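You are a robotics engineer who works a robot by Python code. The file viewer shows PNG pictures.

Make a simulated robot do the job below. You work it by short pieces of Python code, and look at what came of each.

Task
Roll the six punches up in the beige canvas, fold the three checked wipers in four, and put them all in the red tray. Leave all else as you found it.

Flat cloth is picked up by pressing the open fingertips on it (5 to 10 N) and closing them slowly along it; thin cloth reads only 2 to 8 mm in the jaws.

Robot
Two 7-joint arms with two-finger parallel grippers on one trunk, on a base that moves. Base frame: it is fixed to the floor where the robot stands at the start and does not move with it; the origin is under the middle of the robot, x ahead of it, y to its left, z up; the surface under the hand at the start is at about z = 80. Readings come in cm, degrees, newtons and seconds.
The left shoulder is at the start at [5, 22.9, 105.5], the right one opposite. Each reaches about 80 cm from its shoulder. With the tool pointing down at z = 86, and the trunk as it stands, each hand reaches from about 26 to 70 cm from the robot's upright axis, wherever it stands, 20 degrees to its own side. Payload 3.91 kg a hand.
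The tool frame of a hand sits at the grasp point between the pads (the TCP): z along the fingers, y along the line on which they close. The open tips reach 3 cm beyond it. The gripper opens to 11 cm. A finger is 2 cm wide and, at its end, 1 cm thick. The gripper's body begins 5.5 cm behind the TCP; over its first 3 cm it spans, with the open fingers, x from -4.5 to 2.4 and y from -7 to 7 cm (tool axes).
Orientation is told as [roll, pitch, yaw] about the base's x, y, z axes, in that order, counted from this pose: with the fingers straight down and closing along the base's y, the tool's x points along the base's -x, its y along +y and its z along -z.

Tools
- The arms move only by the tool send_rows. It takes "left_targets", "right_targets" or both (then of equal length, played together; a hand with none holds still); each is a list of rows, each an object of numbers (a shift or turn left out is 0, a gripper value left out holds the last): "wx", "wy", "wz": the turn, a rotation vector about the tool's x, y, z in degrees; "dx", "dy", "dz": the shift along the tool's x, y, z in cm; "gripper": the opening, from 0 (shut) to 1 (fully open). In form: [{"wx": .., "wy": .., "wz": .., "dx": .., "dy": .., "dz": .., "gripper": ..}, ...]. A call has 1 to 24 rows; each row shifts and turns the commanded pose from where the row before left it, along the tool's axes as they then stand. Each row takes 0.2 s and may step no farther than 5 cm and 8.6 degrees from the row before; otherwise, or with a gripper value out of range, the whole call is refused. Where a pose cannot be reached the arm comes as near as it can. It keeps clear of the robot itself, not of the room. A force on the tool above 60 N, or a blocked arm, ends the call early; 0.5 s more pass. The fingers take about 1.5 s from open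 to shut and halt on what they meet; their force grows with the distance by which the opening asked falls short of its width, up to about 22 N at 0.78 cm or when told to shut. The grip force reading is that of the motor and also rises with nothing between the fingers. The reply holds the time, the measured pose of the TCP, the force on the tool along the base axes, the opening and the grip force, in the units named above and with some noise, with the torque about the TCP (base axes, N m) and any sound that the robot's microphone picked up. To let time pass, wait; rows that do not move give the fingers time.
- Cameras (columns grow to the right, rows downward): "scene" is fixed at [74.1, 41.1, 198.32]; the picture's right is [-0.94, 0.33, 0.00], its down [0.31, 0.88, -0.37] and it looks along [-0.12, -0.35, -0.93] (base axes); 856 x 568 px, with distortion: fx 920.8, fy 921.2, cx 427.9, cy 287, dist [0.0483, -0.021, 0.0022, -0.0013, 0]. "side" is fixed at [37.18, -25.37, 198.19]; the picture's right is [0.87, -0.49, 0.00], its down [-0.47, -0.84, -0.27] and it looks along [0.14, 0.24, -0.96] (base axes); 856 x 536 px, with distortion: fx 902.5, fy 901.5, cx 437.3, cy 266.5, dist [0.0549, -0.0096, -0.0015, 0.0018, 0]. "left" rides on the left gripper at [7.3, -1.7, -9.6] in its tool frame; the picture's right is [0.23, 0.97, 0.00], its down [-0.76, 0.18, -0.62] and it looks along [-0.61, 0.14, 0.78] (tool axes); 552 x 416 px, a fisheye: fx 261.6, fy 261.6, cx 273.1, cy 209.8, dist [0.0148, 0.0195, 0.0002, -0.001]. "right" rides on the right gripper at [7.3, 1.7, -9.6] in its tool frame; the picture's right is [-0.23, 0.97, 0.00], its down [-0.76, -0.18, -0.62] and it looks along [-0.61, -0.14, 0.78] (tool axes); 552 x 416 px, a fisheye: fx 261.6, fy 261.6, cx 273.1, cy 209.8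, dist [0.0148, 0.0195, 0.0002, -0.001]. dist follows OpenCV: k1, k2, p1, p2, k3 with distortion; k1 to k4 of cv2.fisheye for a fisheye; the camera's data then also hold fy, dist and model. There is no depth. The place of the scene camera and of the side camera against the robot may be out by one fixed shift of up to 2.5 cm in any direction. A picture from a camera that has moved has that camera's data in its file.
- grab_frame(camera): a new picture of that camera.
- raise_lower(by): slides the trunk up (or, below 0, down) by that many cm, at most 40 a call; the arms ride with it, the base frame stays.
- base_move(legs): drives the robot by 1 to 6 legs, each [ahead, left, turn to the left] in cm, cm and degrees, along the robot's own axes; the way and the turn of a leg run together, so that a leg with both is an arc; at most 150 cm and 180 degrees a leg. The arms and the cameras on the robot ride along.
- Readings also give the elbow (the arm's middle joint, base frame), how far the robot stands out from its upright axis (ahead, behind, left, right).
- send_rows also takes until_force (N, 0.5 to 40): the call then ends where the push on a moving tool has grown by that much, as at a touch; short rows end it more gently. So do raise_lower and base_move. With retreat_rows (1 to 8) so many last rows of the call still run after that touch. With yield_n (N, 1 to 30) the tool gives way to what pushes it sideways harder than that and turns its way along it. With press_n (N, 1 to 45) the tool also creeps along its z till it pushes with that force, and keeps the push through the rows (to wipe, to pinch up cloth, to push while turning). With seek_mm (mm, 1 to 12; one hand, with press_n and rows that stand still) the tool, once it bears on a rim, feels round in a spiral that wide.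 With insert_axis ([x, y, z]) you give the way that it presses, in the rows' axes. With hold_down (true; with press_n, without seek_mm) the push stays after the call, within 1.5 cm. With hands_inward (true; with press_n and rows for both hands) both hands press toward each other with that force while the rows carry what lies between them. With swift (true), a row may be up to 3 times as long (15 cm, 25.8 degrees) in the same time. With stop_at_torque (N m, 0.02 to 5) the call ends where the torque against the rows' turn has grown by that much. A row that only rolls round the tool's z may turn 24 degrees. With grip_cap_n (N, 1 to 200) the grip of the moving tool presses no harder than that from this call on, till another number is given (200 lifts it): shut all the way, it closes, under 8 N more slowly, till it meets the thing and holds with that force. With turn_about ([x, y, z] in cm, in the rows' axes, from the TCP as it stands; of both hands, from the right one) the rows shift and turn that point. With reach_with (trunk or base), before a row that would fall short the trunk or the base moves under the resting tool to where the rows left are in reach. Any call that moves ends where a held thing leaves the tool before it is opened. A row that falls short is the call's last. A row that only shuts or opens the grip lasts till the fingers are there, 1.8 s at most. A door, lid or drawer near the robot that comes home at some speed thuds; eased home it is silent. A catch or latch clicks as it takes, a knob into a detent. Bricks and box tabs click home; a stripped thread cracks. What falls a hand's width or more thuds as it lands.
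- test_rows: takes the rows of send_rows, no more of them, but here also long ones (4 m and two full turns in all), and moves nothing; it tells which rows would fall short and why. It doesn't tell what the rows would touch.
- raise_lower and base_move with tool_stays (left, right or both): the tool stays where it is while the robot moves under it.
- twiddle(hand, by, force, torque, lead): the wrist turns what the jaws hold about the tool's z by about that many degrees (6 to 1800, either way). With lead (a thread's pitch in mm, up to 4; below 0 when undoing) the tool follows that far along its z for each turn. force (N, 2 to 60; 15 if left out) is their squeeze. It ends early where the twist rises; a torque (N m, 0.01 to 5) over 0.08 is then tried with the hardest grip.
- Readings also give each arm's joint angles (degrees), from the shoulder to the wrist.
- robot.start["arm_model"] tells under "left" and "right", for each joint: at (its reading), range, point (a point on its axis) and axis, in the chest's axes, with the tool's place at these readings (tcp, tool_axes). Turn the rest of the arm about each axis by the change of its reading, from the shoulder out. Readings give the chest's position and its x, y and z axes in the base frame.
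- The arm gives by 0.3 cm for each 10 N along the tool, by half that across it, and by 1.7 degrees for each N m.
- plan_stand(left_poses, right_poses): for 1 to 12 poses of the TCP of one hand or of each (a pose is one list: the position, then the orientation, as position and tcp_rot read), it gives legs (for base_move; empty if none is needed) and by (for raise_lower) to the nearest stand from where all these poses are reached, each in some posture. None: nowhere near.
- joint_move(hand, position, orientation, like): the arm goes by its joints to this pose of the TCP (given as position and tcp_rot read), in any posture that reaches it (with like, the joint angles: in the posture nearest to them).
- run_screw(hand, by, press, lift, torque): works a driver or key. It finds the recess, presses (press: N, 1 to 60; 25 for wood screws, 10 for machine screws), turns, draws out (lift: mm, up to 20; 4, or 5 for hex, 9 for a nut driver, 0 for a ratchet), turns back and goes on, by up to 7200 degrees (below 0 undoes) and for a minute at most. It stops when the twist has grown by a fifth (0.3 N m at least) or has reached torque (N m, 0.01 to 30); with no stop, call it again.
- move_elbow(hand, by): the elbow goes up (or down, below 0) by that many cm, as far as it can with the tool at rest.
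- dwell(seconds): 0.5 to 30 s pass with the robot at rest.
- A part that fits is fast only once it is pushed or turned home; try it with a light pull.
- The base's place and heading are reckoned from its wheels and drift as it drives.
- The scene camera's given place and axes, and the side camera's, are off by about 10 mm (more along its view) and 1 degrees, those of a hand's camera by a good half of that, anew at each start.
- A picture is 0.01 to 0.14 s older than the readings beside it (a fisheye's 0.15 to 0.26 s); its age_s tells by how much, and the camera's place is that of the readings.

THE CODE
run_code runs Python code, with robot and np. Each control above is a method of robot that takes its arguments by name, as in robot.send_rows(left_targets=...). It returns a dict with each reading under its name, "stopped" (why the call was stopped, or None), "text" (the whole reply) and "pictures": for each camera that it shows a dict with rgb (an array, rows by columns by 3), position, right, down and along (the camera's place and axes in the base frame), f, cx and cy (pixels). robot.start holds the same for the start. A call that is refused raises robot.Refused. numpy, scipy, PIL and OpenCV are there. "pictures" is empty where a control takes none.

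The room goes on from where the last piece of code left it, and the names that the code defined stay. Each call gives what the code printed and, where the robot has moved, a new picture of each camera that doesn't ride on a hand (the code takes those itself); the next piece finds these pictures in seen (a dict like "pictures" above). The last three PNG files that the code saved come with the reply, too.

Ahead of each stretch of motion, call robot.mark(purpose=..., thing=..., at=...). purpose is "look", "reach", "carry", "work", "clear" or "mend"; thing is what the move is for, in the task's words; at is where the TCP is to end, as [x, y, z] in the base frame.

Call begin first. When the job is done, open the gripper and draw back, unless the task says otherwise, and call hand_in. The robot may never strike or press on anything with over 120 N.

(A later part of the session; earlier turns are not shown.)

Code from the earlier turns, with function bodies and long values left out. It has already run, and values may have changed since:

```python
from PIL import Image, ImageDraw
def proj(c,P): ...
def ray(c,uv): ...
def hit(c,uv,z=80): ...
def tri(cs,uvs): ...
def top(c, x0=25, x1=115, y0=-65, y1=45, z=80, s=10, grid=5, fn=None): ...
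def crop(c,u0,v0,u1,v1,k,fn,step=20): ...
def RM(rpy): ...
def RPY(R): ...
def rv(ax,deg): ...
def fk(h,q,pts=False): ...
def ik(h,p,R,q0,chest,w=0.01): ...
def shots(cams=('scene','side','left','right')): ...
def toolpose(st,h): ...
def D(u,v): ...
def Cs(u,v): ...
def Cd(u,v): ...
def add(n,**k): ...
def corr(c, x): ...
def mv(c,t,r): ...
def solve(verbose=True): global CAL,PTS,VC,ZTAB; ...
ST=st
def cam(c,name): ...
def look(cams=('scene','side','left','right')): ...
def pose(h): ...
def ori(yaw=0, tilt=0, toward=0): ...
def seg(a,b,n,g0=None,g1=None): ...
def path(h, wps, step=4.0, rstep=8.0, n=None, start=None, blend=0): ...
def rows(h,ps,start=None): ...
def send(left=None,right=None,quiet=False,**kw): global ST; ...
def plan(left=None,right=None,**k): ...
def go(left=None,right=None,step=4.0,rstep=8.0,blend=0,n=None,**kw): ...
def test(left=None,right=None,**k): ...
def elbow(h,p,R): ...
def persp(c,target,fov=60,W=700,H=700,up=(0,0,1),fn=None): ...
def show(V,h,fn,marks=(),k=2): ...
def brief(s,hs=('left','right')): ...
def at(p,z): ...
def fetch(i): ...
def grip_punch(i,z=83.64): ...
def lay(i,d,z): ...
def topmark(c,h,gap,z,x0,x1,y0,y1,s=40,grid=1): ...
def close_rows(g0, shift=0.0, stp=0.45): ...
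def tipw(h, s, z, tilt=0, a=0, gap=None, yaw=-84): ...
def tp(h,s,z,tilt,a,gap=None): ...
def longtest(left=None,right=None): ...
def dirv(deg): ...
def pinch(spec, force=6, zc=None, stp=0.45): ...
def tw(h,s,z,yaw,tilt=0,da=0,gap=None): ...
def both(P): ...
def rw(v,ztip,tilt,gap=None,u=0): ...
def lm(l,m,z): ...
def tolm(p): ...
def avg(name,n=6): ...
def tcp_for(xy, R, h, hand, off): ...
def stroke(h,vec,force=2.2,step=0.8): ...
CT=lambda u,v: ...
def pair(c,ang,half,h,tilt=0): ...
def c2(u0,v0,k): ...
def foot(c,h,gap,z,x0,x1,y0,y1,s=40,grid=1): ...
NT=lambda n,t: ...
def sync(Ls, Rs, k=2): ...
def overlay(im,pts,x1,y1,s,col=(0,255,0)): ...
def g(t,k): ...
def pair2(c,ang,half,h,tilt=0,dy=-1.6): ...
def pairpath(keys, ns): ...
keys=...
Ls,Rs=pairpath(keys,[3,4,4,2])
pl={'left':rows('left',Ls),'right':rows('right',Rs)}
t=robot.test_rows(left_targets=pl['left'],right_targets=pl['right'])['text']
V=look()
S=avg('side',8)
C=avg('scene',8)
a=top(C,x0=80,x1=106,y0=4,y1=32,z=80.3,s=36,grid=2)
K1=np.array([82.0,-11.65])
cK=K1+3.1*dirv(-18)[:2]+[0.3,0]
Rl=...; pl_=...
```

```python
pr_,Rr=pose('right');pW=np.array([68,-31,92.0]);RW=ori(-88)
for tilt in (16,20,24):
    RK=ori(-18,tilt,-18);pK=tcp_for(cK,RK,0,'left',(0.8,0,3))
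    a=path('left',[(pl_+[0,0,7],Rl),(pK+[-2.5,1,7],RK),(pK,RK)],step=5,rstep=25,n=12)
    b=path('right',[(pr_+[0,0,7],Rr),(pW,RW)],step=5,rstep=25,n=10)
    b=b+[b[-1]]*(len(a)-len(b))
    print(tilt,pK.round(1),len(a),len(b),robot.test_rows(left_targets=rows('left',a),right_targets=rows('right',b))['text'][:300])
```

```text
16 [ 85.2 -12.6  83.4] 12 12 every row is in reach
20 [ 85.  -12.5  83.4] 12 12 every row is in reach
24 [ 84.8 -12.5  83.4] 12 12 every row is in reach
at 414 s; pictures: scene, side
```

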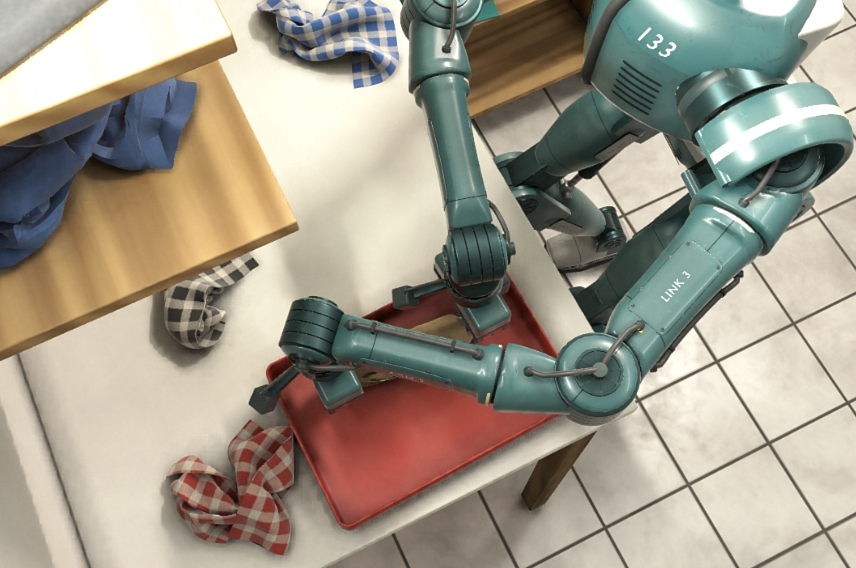

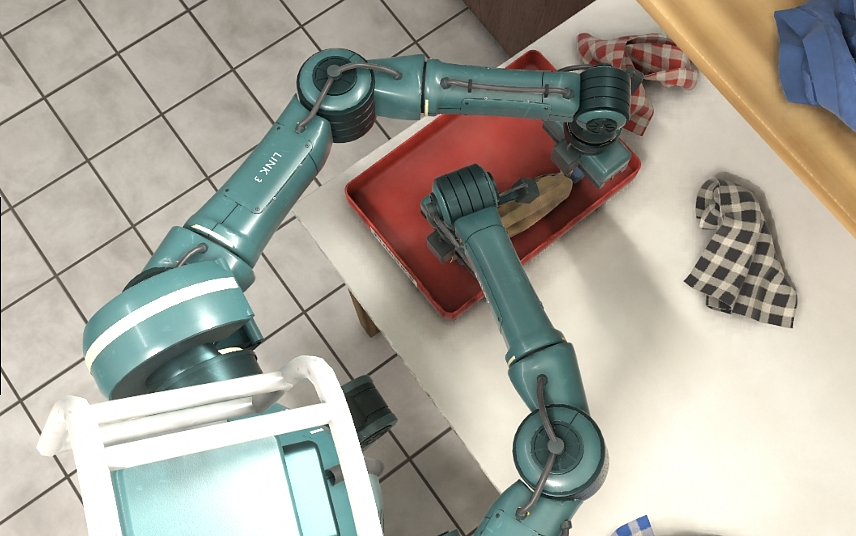

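```python
robot.mark(purpose='clear',thing='canvas roll in the red tray',at=[float(x) for x in pl_+[0.8,0,7]])
send(left=[{'gripper':3.0/11,'dz':-0.2},{},{}],right=[{'gripper':3.0/11,'dz':-0.2},{},{}],quiet=True)
go(left=[(pl_+[0.8,0.1,7],Rl)],right=[(pr_+[-0.8,-0.4,7],Rr)],step=1.8,quiet=True)
V0=look();show(V0,'right','/tmp/a.png')
RK=ori(-18,17,-18);pK=tcp_for(cK,RK,0,'left',(0.8,0,3))
robot.mark(purpose='reach',thing='corner of the black checked wiper',at=[float(x) for x in pK])
pA=pK-RK[:,2]*5.5
a=path('left',[(pA+[-2,4,3.5],ori(-50,12,-18),3.2),(pA,RK,3.2)],step=3,rstep=8.2,blend=2)
b=path('right',[(pW+[-3,6,1],ori(-105),3.4),(pW,RW,3.4)],step=3.2,rstep=8,blend=1)
print(len(a),len(b))
send(left=rows('left',a),right=rows('right',b))
V=look();show(V,'left','/tmp/b.png')
a=top(V['side'],x0=48,x1=88,y0=-4,y1=28,z=81,s=22,grid=2);b=top(V['scene'],x0=48,x1=88,y0=-4,y1=28,z=81,s=22,grid=2)
Image.fromarray(np.hstack([a,b])).save('/tmp/c.png')
```

```text
19 12
  l [ 83.55 -12.13  88.6 ] [  0.  -17.1 -18.2] F [-0.2  0.1  0.1] gap 3.29 gf 0.1 elb [ 55.   9. 105.]
  r [ 68.04 -31.03  91.92] [ -0.3   0.  -88.2] F [0.2 0.2 0.1] gap 3.37 gf 0.0 elb [ 50. -55. 110.]
at 420 s; pictures: scene, side, a.png, b.png, c.png
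```

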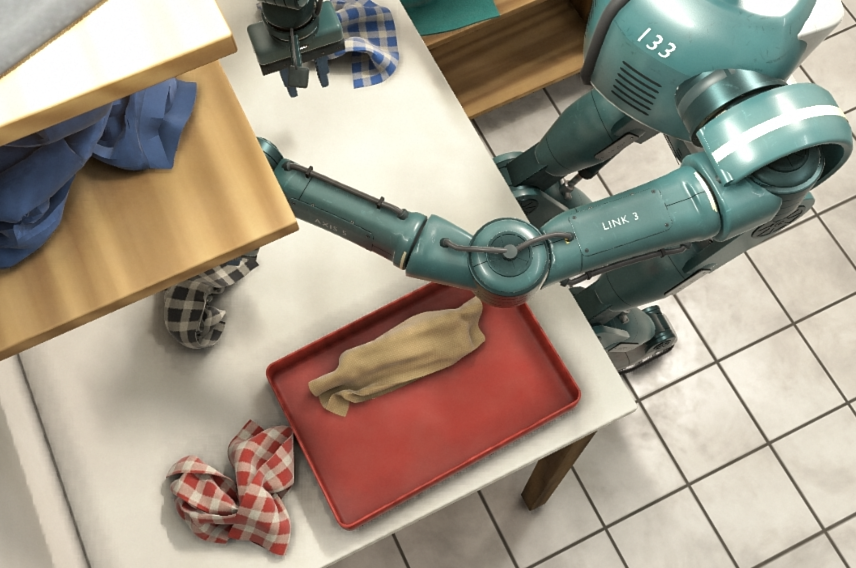

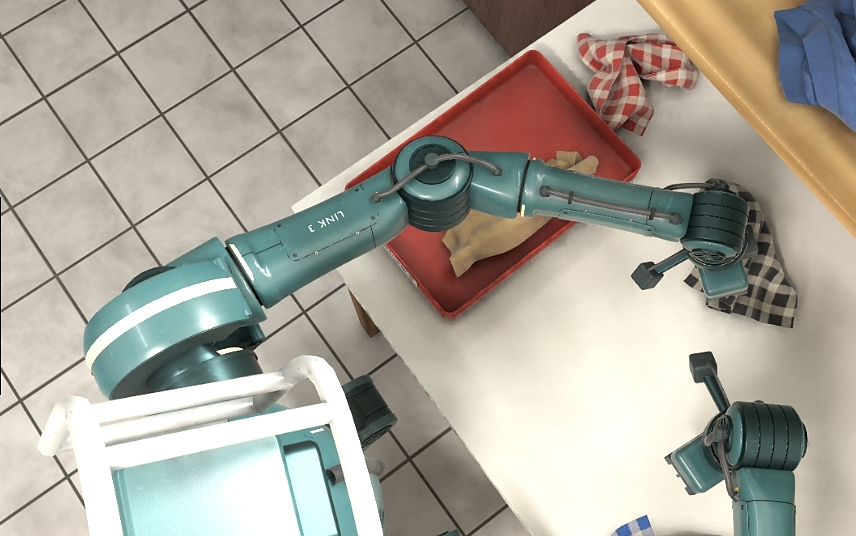

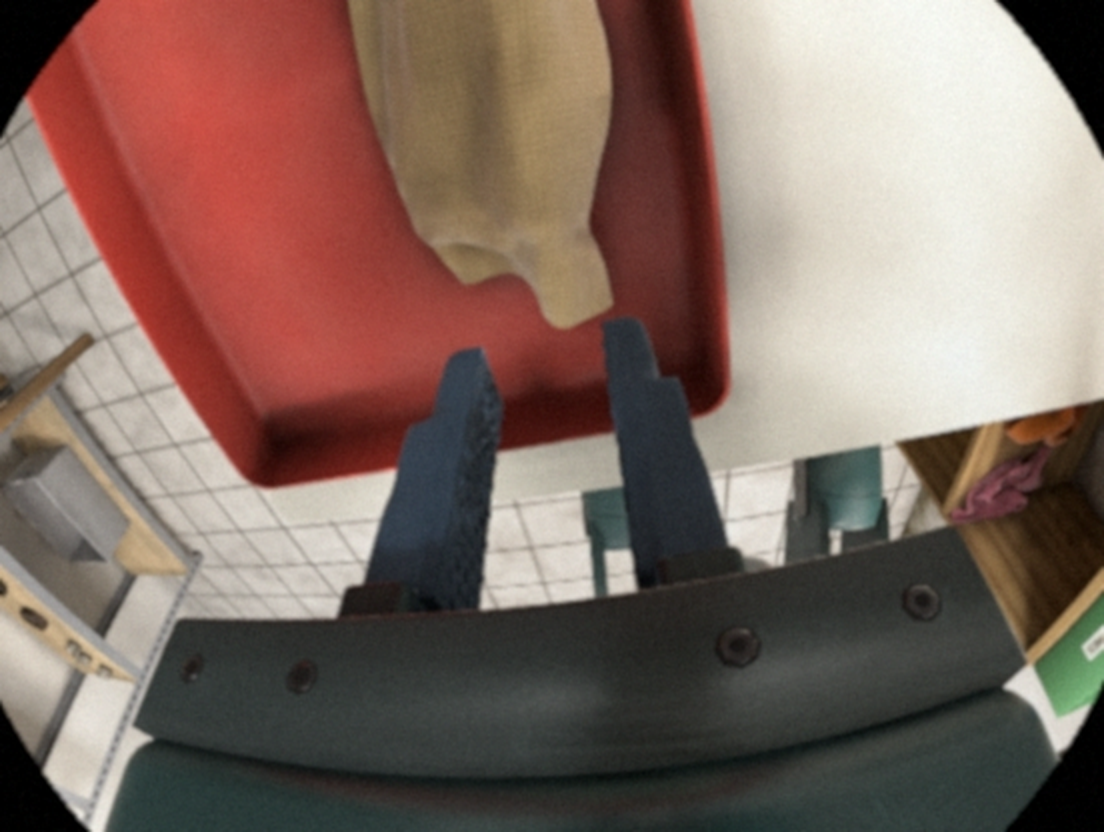

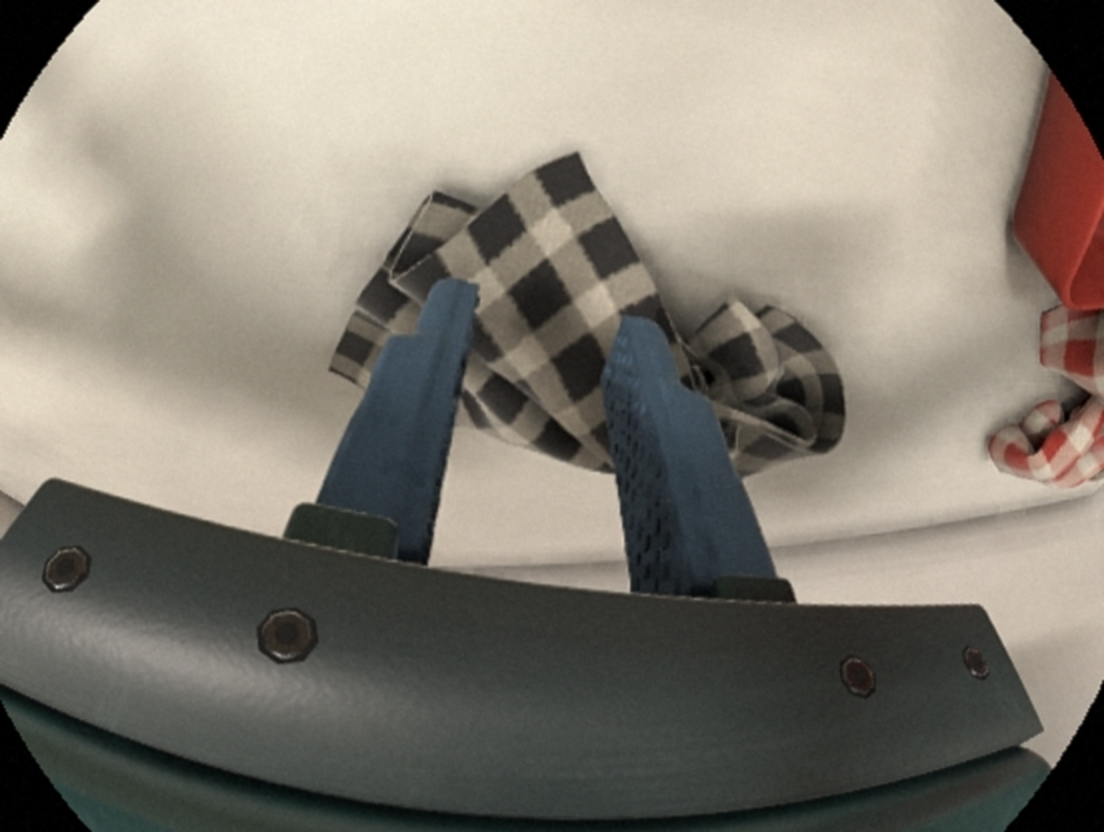

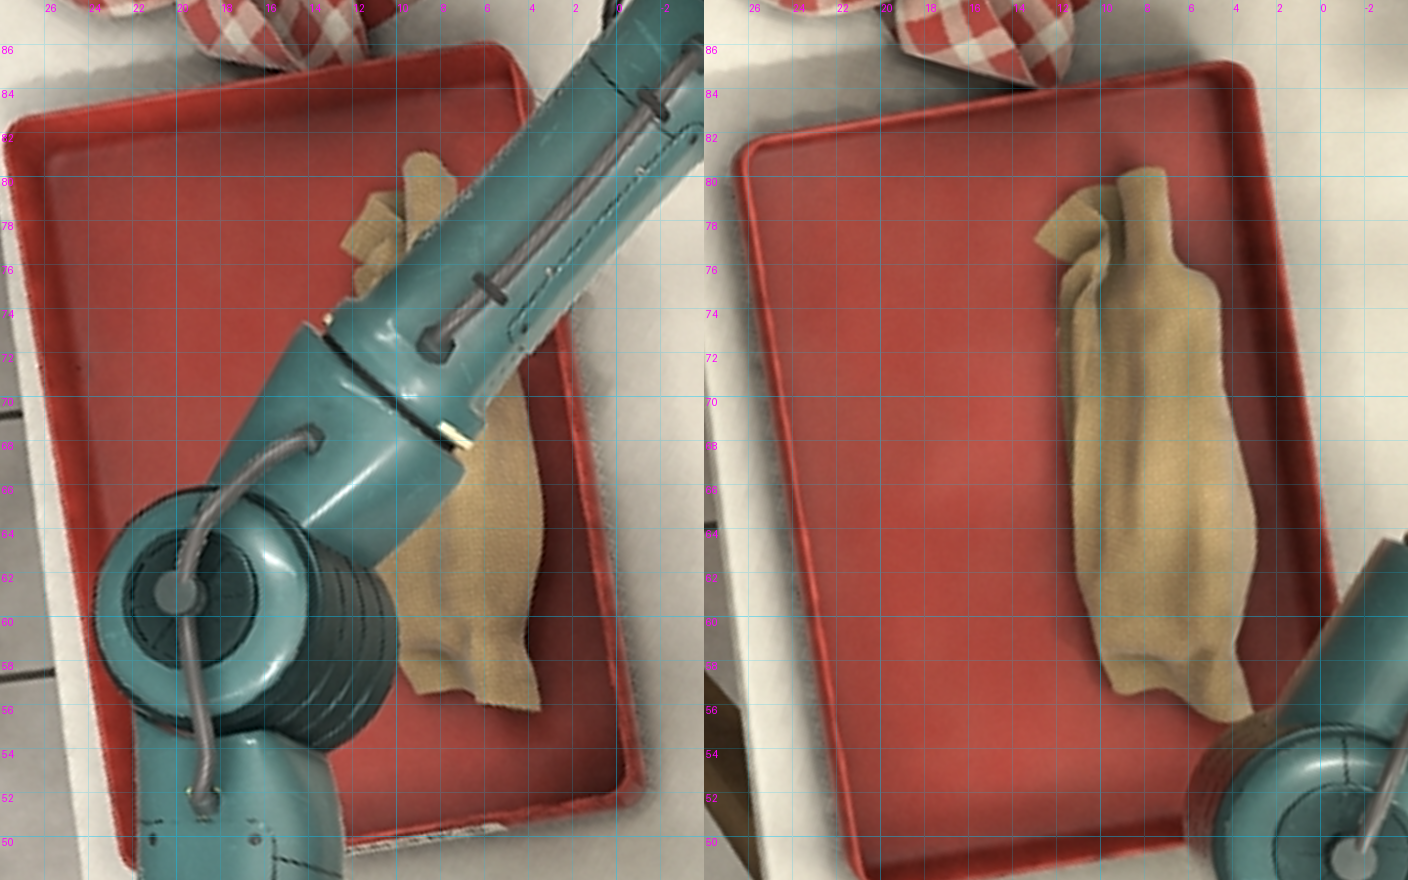

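```python
def foot(p,R,gap):
    out=[]
    for sg in(-1,1):
        out.append([ (p+R@np.array([a,sg*(gap/2+b),3]))[:2] for a,b in((-1,0),(1,0),(1,1),(-1,1),(-1,0))])
    return out
Lc=avg('left',4)
im=overlay(top(Lc,x0=78,x1=96,y0=-26,y1=-4,z=80.3,s=45,grid=1),foot(pK,RK,3.2),96,-4,45,(255,0,0))
Image.fromarray(im).save('/tmp/a.png')
```

```text
at 420 s; pictures: a.png
```

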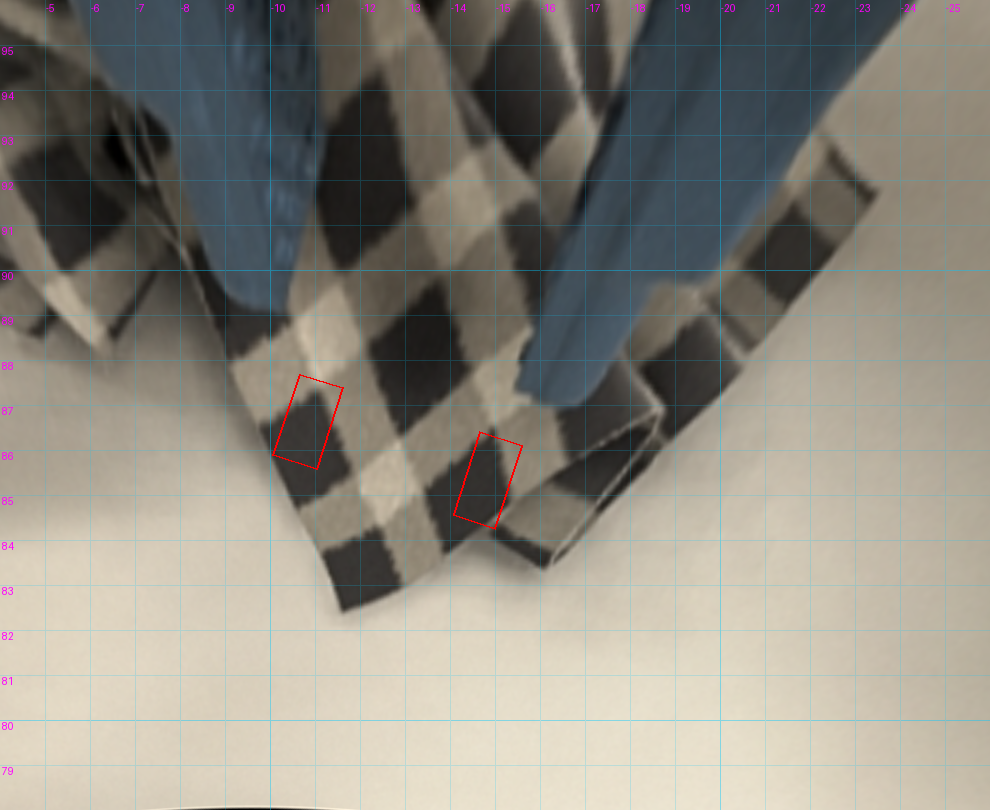

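```python
cK=np.array([84.75,-12.3]);RK=ori(-18,20,-18);pK=tcp_for(cK,RK,0,'left',(0.8,0,3))
robot.mark(purpose='reach',thing='corner of the black checked wiper',at=[float(x) for x in pK])
go(left=[(pK-RK[:,2]*1.8,RK,3.0)],step=2,quiet=True)
pinch({'left':(pK[:2],RK,3.0,[0,0,0])},force=6,zc={'left':pK[2]})
V=look();show(V,'left','/tmp/a.png')
```

```text
l [ 84.48 -12.26  83.62] [ -0.1 -20.4 -17.7] F [-0.3  0.1  3.3] gap 3.0 gf 0.2 elb [ 55.   9. 102.]
  l [ 84.59 -12.39  83.63] [ -0.3 -20.4 -17.8] F [-0.7 -1.1  6.4] gap 0.26 gf 22.1 elb [ 55.   8. 102.]
at 426 s; pictures: scene, side, a.png
```

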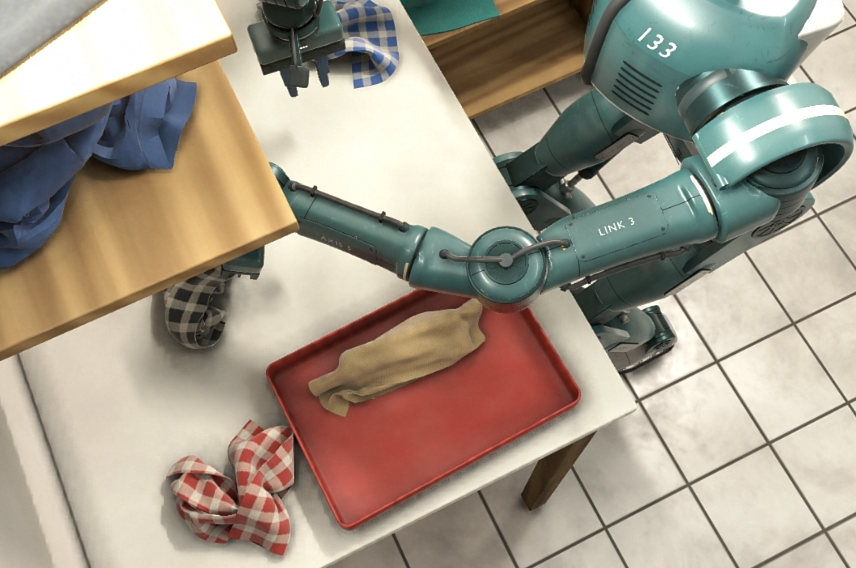

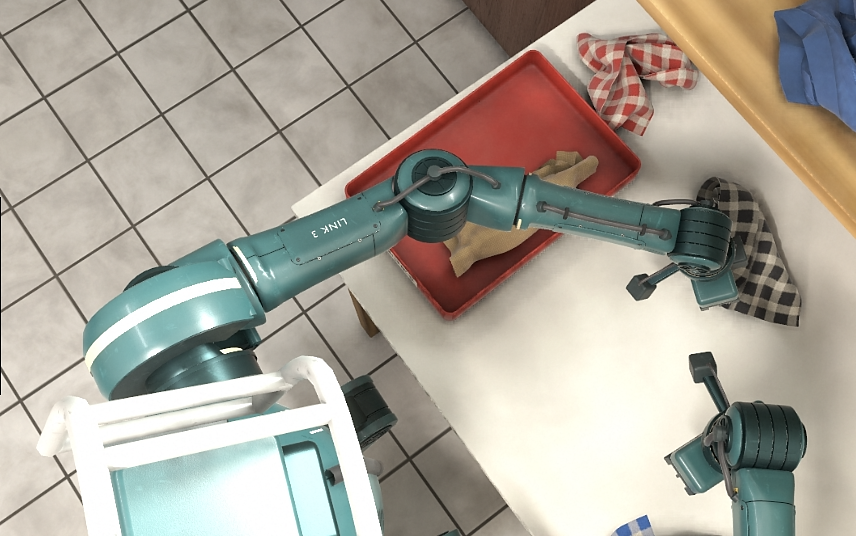

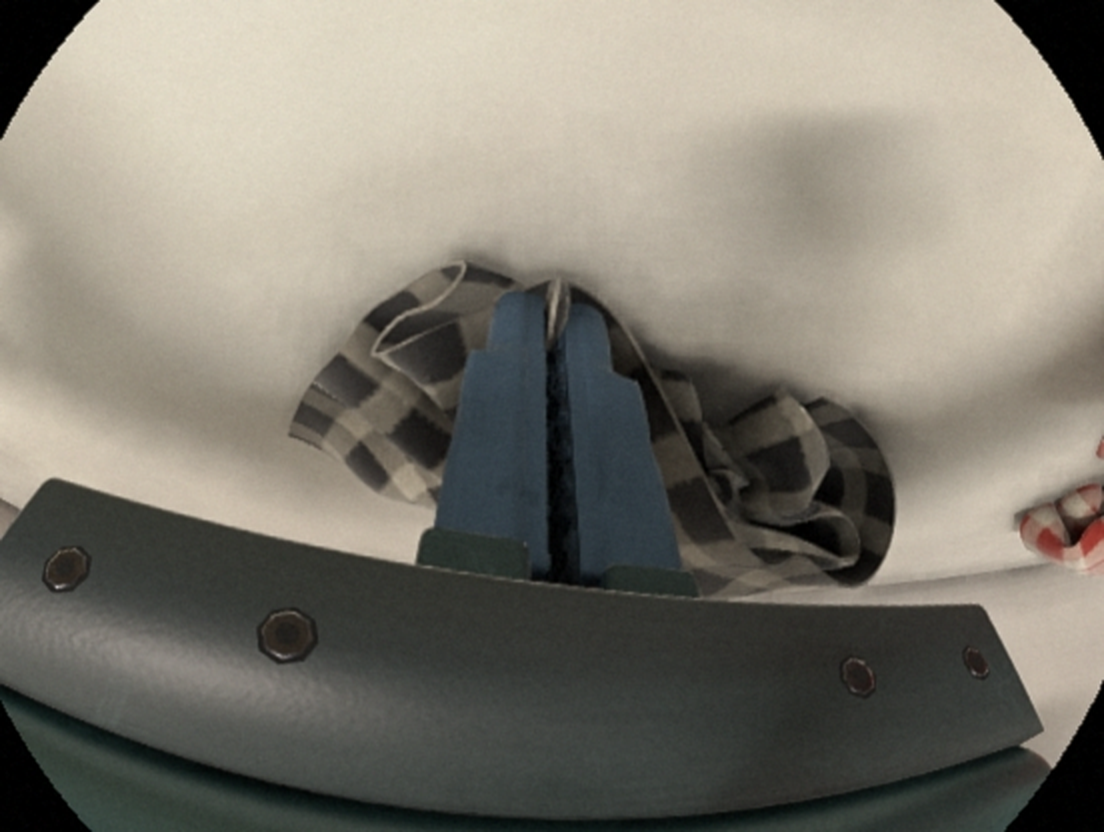

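```python
p,R=pose('left');pD=np.array([58.0,-12.5,85.8])
robot.mark(purpose='carry',thing='black checked wiper, to the folding place',at=[float(x) for x in pD])
go(left=[(p+[-2.5,0.2,1.8],R),(pD,ori(-25))],step=2.4,blend=1)
V=look();show(V,'left','/tmp/a.png');show(V,'right','/tmp/b.png')
a=top(V['side'],x0=50,x1=84,y0=-34,y1=2,z=80.5,s=22,grid=2);b=top(V['scene'],x0=50,x1=84,y0=-34,y1=2,z=80.5,s=22,grid=2)
Image.fromarray(np.hstack([a,b])).save('/tmp/c.png')
```

```text
l [ 58.02 -12.41  85.45] [  0.2   0.5 -24.9] F [ 0.   0.3 -0.1] gap 0.26 gf 22.3 elb [ 53.  17. 101.]
at 428 s; pictures: scene, side, a.png, b.png, c.png
```

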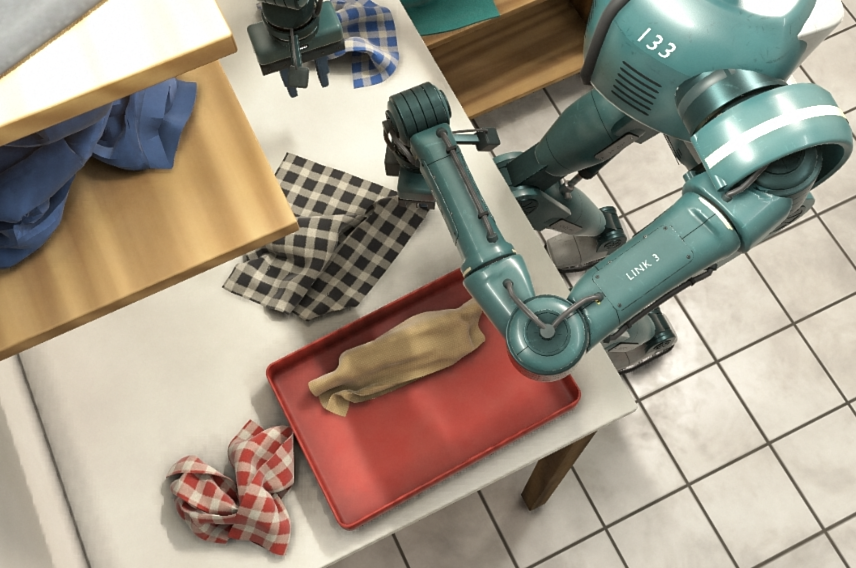

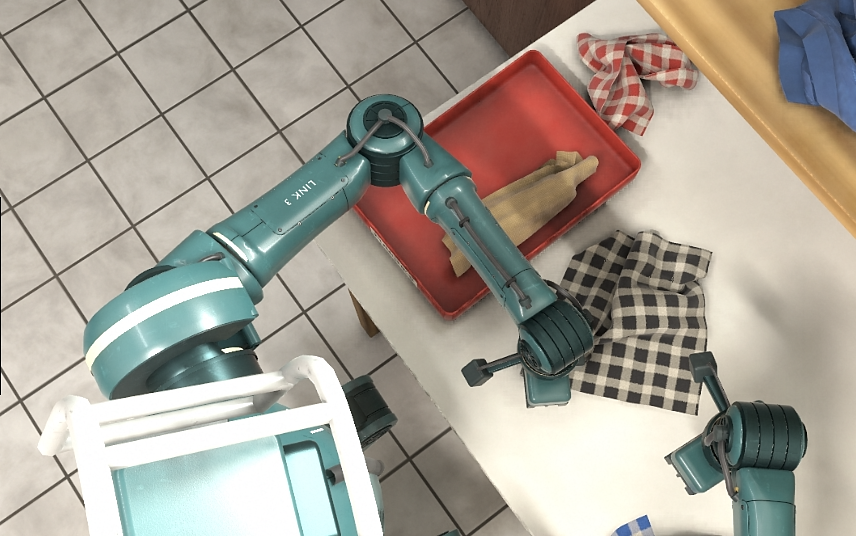

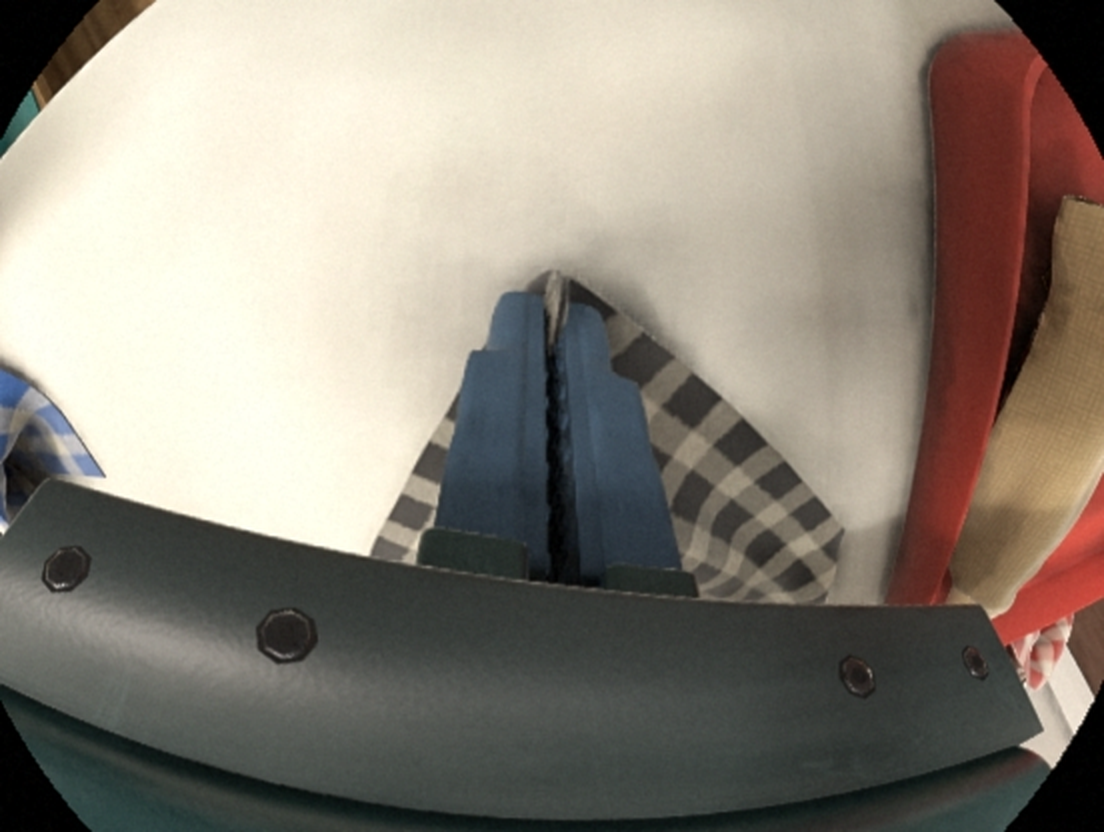

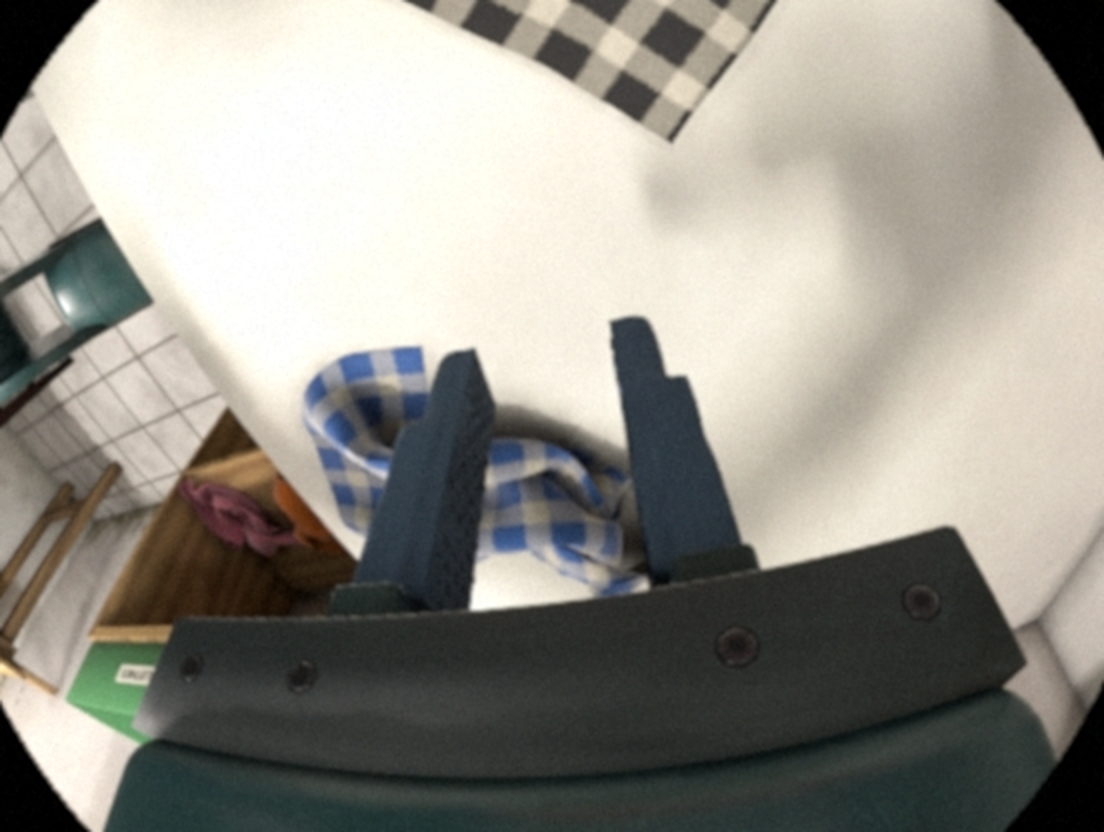

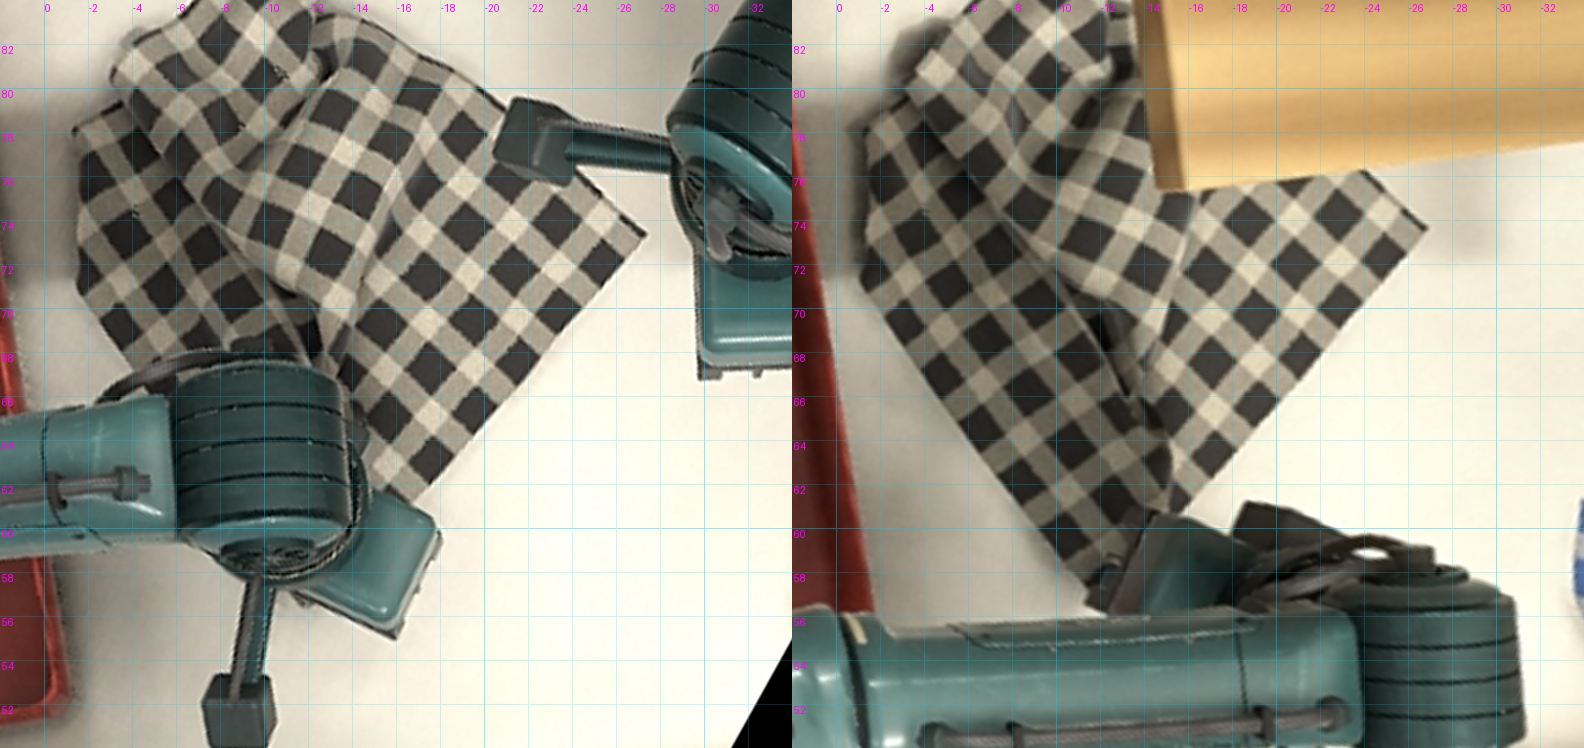

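```python
print(hit(V['right'],[(672/2-.25,141/2-.25)],79.9))
K2=np.array([73.6,-27.2]);c2=K2+3.0*dirv(92.5)[:2];R2=ori(-87.5)
robot.mark(purpose='reach',thing='second corner of the black checked wiper',at=[float(c2[0]),float(c2[1]),82.9])
go(right=[(at(c2,86.0),R2,3.2)],step=3,quiet=True)
Rc=avg('right',3)
im=overlay(top(Rc,x0=66,x1=82,y0=-32,y1=-16,z=79.9,s=45,grid=1),foot(at(c2,82.9),R2,3.2),82,-16,45,(255,0,0))
Image.fromarray(im).save('/tmp/a.png')
```

```text
[[ 73.54 -27.56  79.9 ]]
at 430 s; pictures: scene, side, a.png
```

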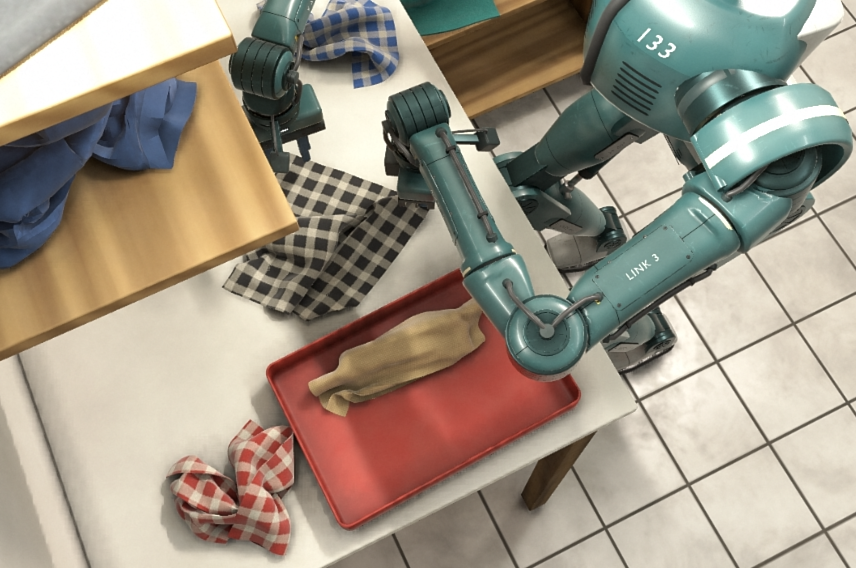

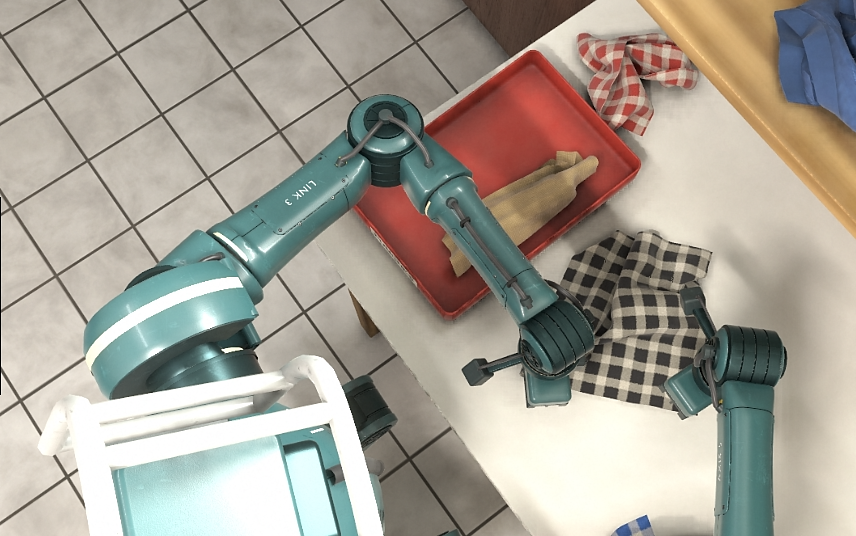

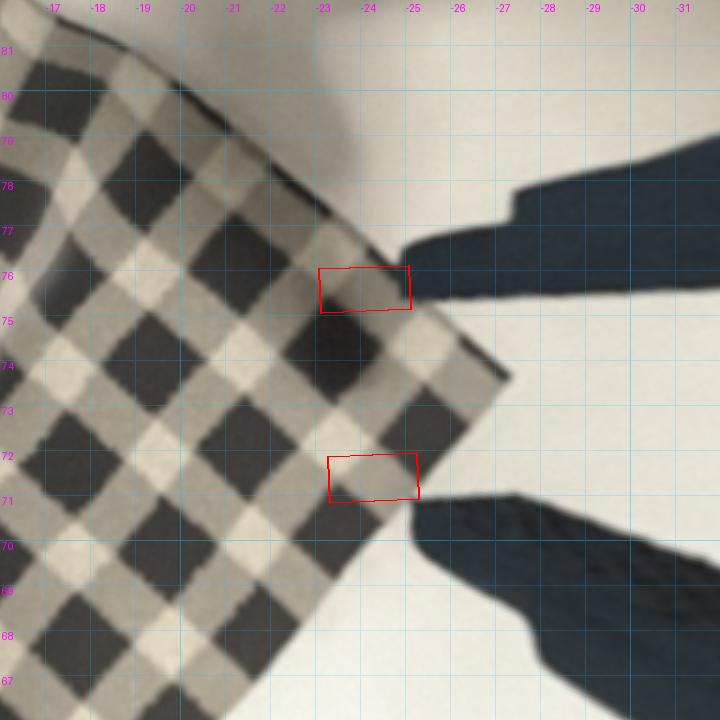

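```python
from scipy.interpolate import PchipInterpolator as PI
def edgepath(keys,ns):
    # keys: (cx,cy,heading right->left,half spacing,h,left yaw,right yaw[,tilt,toward]); starts at the present poses
    pl,Rl=pose('left');pr,Rr=pose('right');d=pl-pr
    yl,yr=ST['left_tcp_rot'][2],ST['right_tcp_rot'][2]
    K=[[*( (pl+pr)[:2]/2),np.degrees(np.arctan2(d[1],d[0])),np.hypot(d[0],d[1])/2,pl[2]-83.3,pr[2]-82.9,yl,yr]]
    for k in keys: K.append([k[0],k[1],k[2],k[3],k[4],k[4],k[5],k[6]])
    K=np.array(K,float)
    for j in(2,6,7): K[0,j]+=360*np.round((K[1,j]-K[0,j])/360)
    T=np.r_[0,np.cumsum(ns)];f=PI(T,K,axis=0);Ls=[];Rs=[]
    for t in range(1,T[-1]+1):
        q=f(t);e=dirv(q[2])[:2]*q[3]
        Ls.append((at(q[:2]+e,83.3+q[4]),ori(q[6]),None));Rs.append((at(q[:2]-e,82.9+q[5]),ori(q[7]),None))
    return {'left':rows('left',Ls),'right':rows('right',Rs)},Ls,Rs
def check(pl):
    n=max(len(v) for v in pl.values())
    if n<=24: t=robot.test_rows(**{h+'_targets':v for h,v in pl.items()})['text']
    else: t='too long'
    print(t[:300]);return t.startswith('every')
c2=np.array([73.4,-24.4])
pinch({'right':(c2,R2,3.2,[-1.0,0,0])},force=6)
if ST['right_finger_gap']>0.1:
    pl,Ls,Rs=edgepath([(61.5,-18.6,120,9.3,9,-32,-106),(56.5,-18.4,96,9.3,19.5,-42,-129),(55,-18.4,90,9.35,24.5,-45,-135)],[6,6,4])
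    if check(pl):
        robot.mark(purpose='work',thing='black checked wiper: lift it to hang flat',at=[float(x) for x in Rs[-1][0]])
        send(**pl)
V=look();show(V,'left','/tmp/a.png');show(V,'right','/tmp/b.png')
```

```text
r [ 73.38 -24.43  82.84] [ -0.1  -0.3 -87.7] F [0.  0.  1.7] gap 3.37 gf 0.2 elb [ 54. -47. 105.]
  r [ 72.47 -24.35  82.83] [  0.5   0.  -87.8] F [0.  0.7 6.2] gap 0.18 gf 22.4 elb [ 54. -48. 105.]
every row is in reach
  l [ 54.92  -9.07 107.82] [  0.   -0.2 -44.8] F [-0.3 -0.3 -0.2] gap 0.26 gf 22.3 elb [ 50.  20. 119.]
  r [ 55.07 -27.77 107.25] [  -0.1   -0.3 -134.6] F [ 0.1  0.3 -0.2] gap 0.18 gf 22.5 elb [ 46. -55. 118.]
at 440 s; pictures: scene, side, a.png, b.png
```

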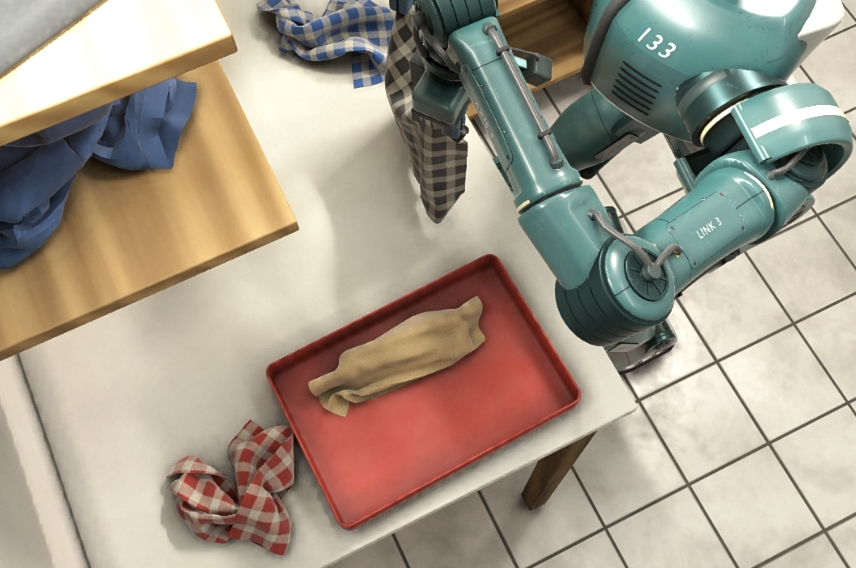

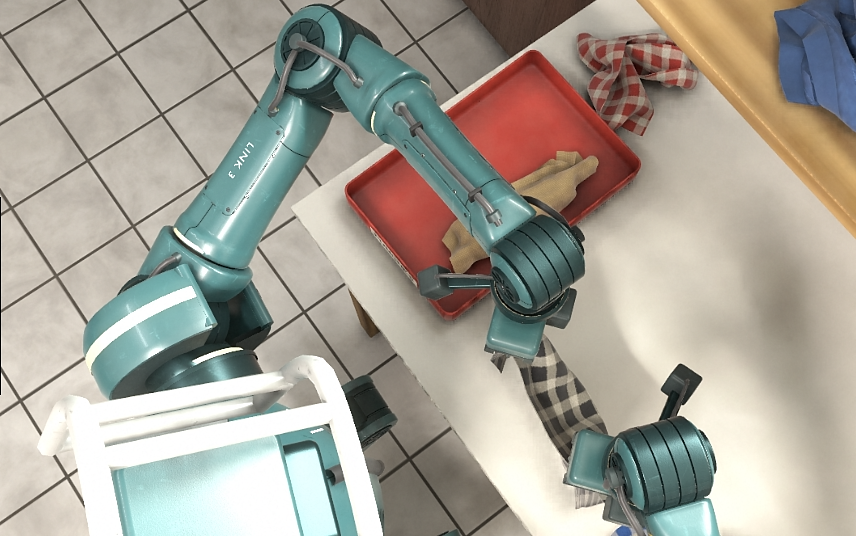

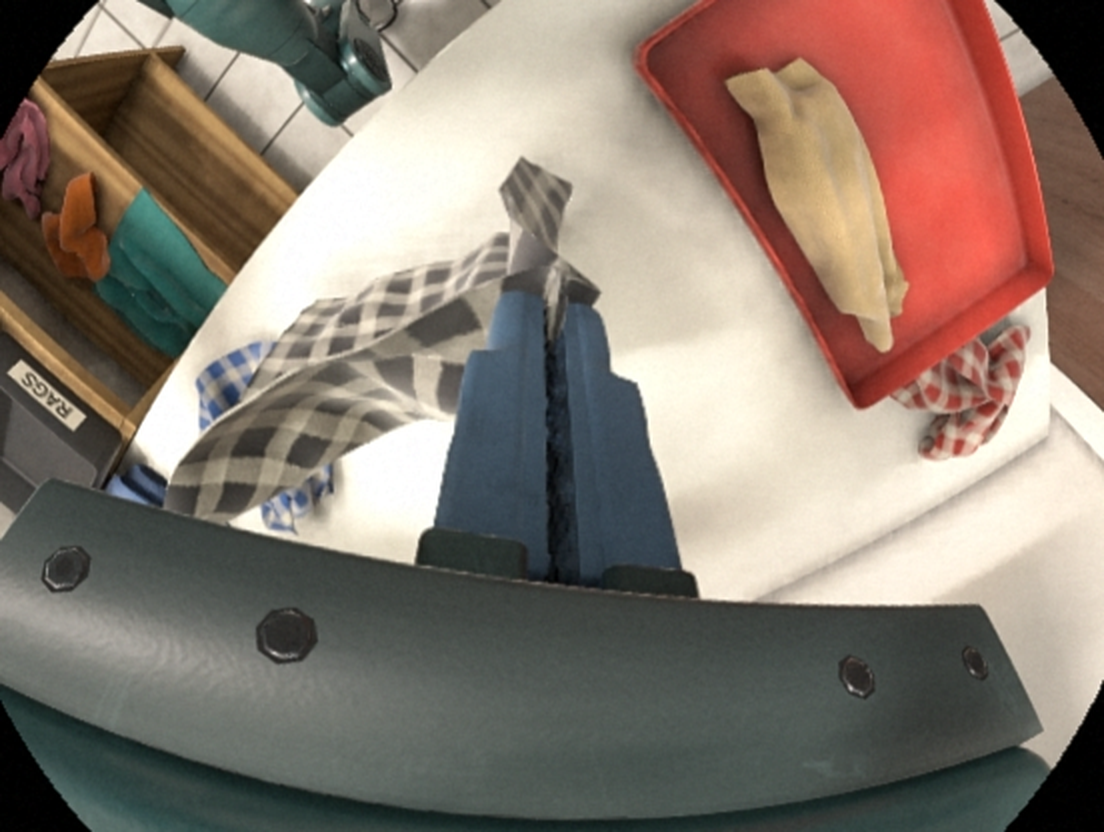

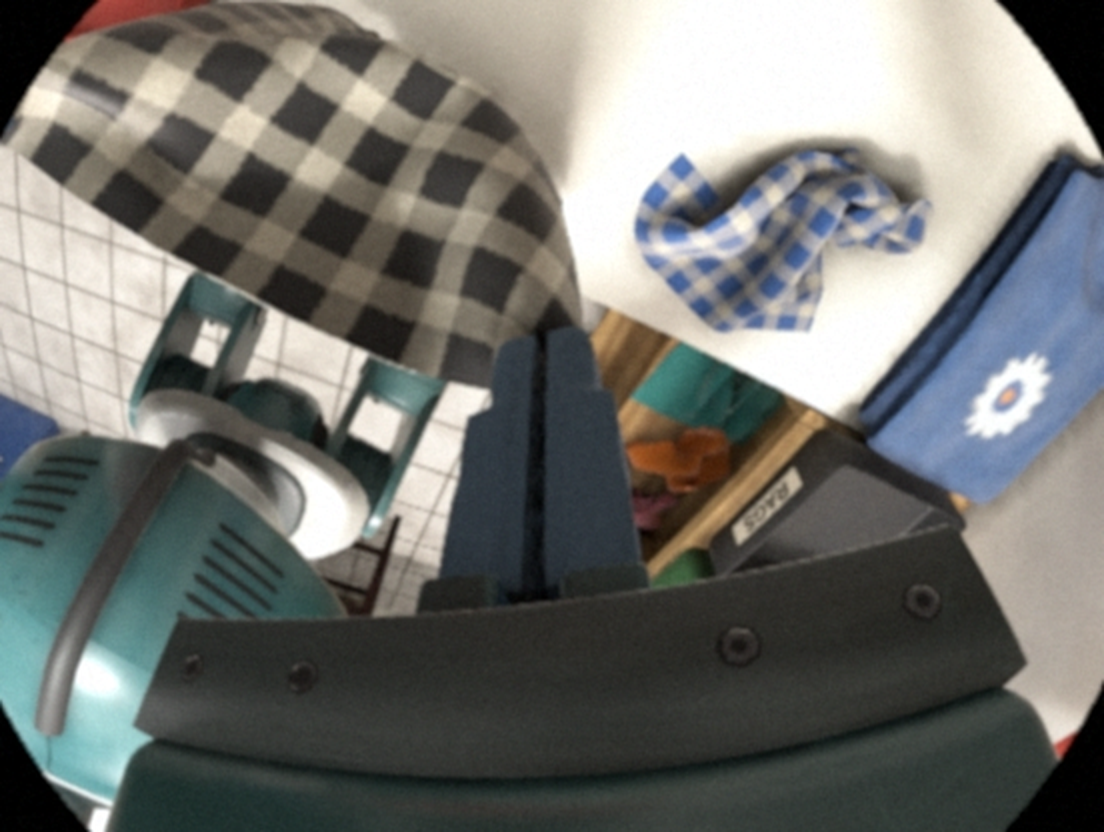

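```python
S=avg('side',4);C=avg('scene',4);Lc=avg('left',3)
a=crop(C,360,0,500,240,4,None);b=crop(S,470,310,650,536,4,None)
I=Image.new('RGB',(a.width+b.width,960));I.paste(a,(0,0));I.paste(b,(a.width,0));I.save('/tmp/a.png')
crop(Lc,70,60,320,280,4,'/tmp/b.png')
```

```text
at 440 s; pictures: a.png, b.png
```

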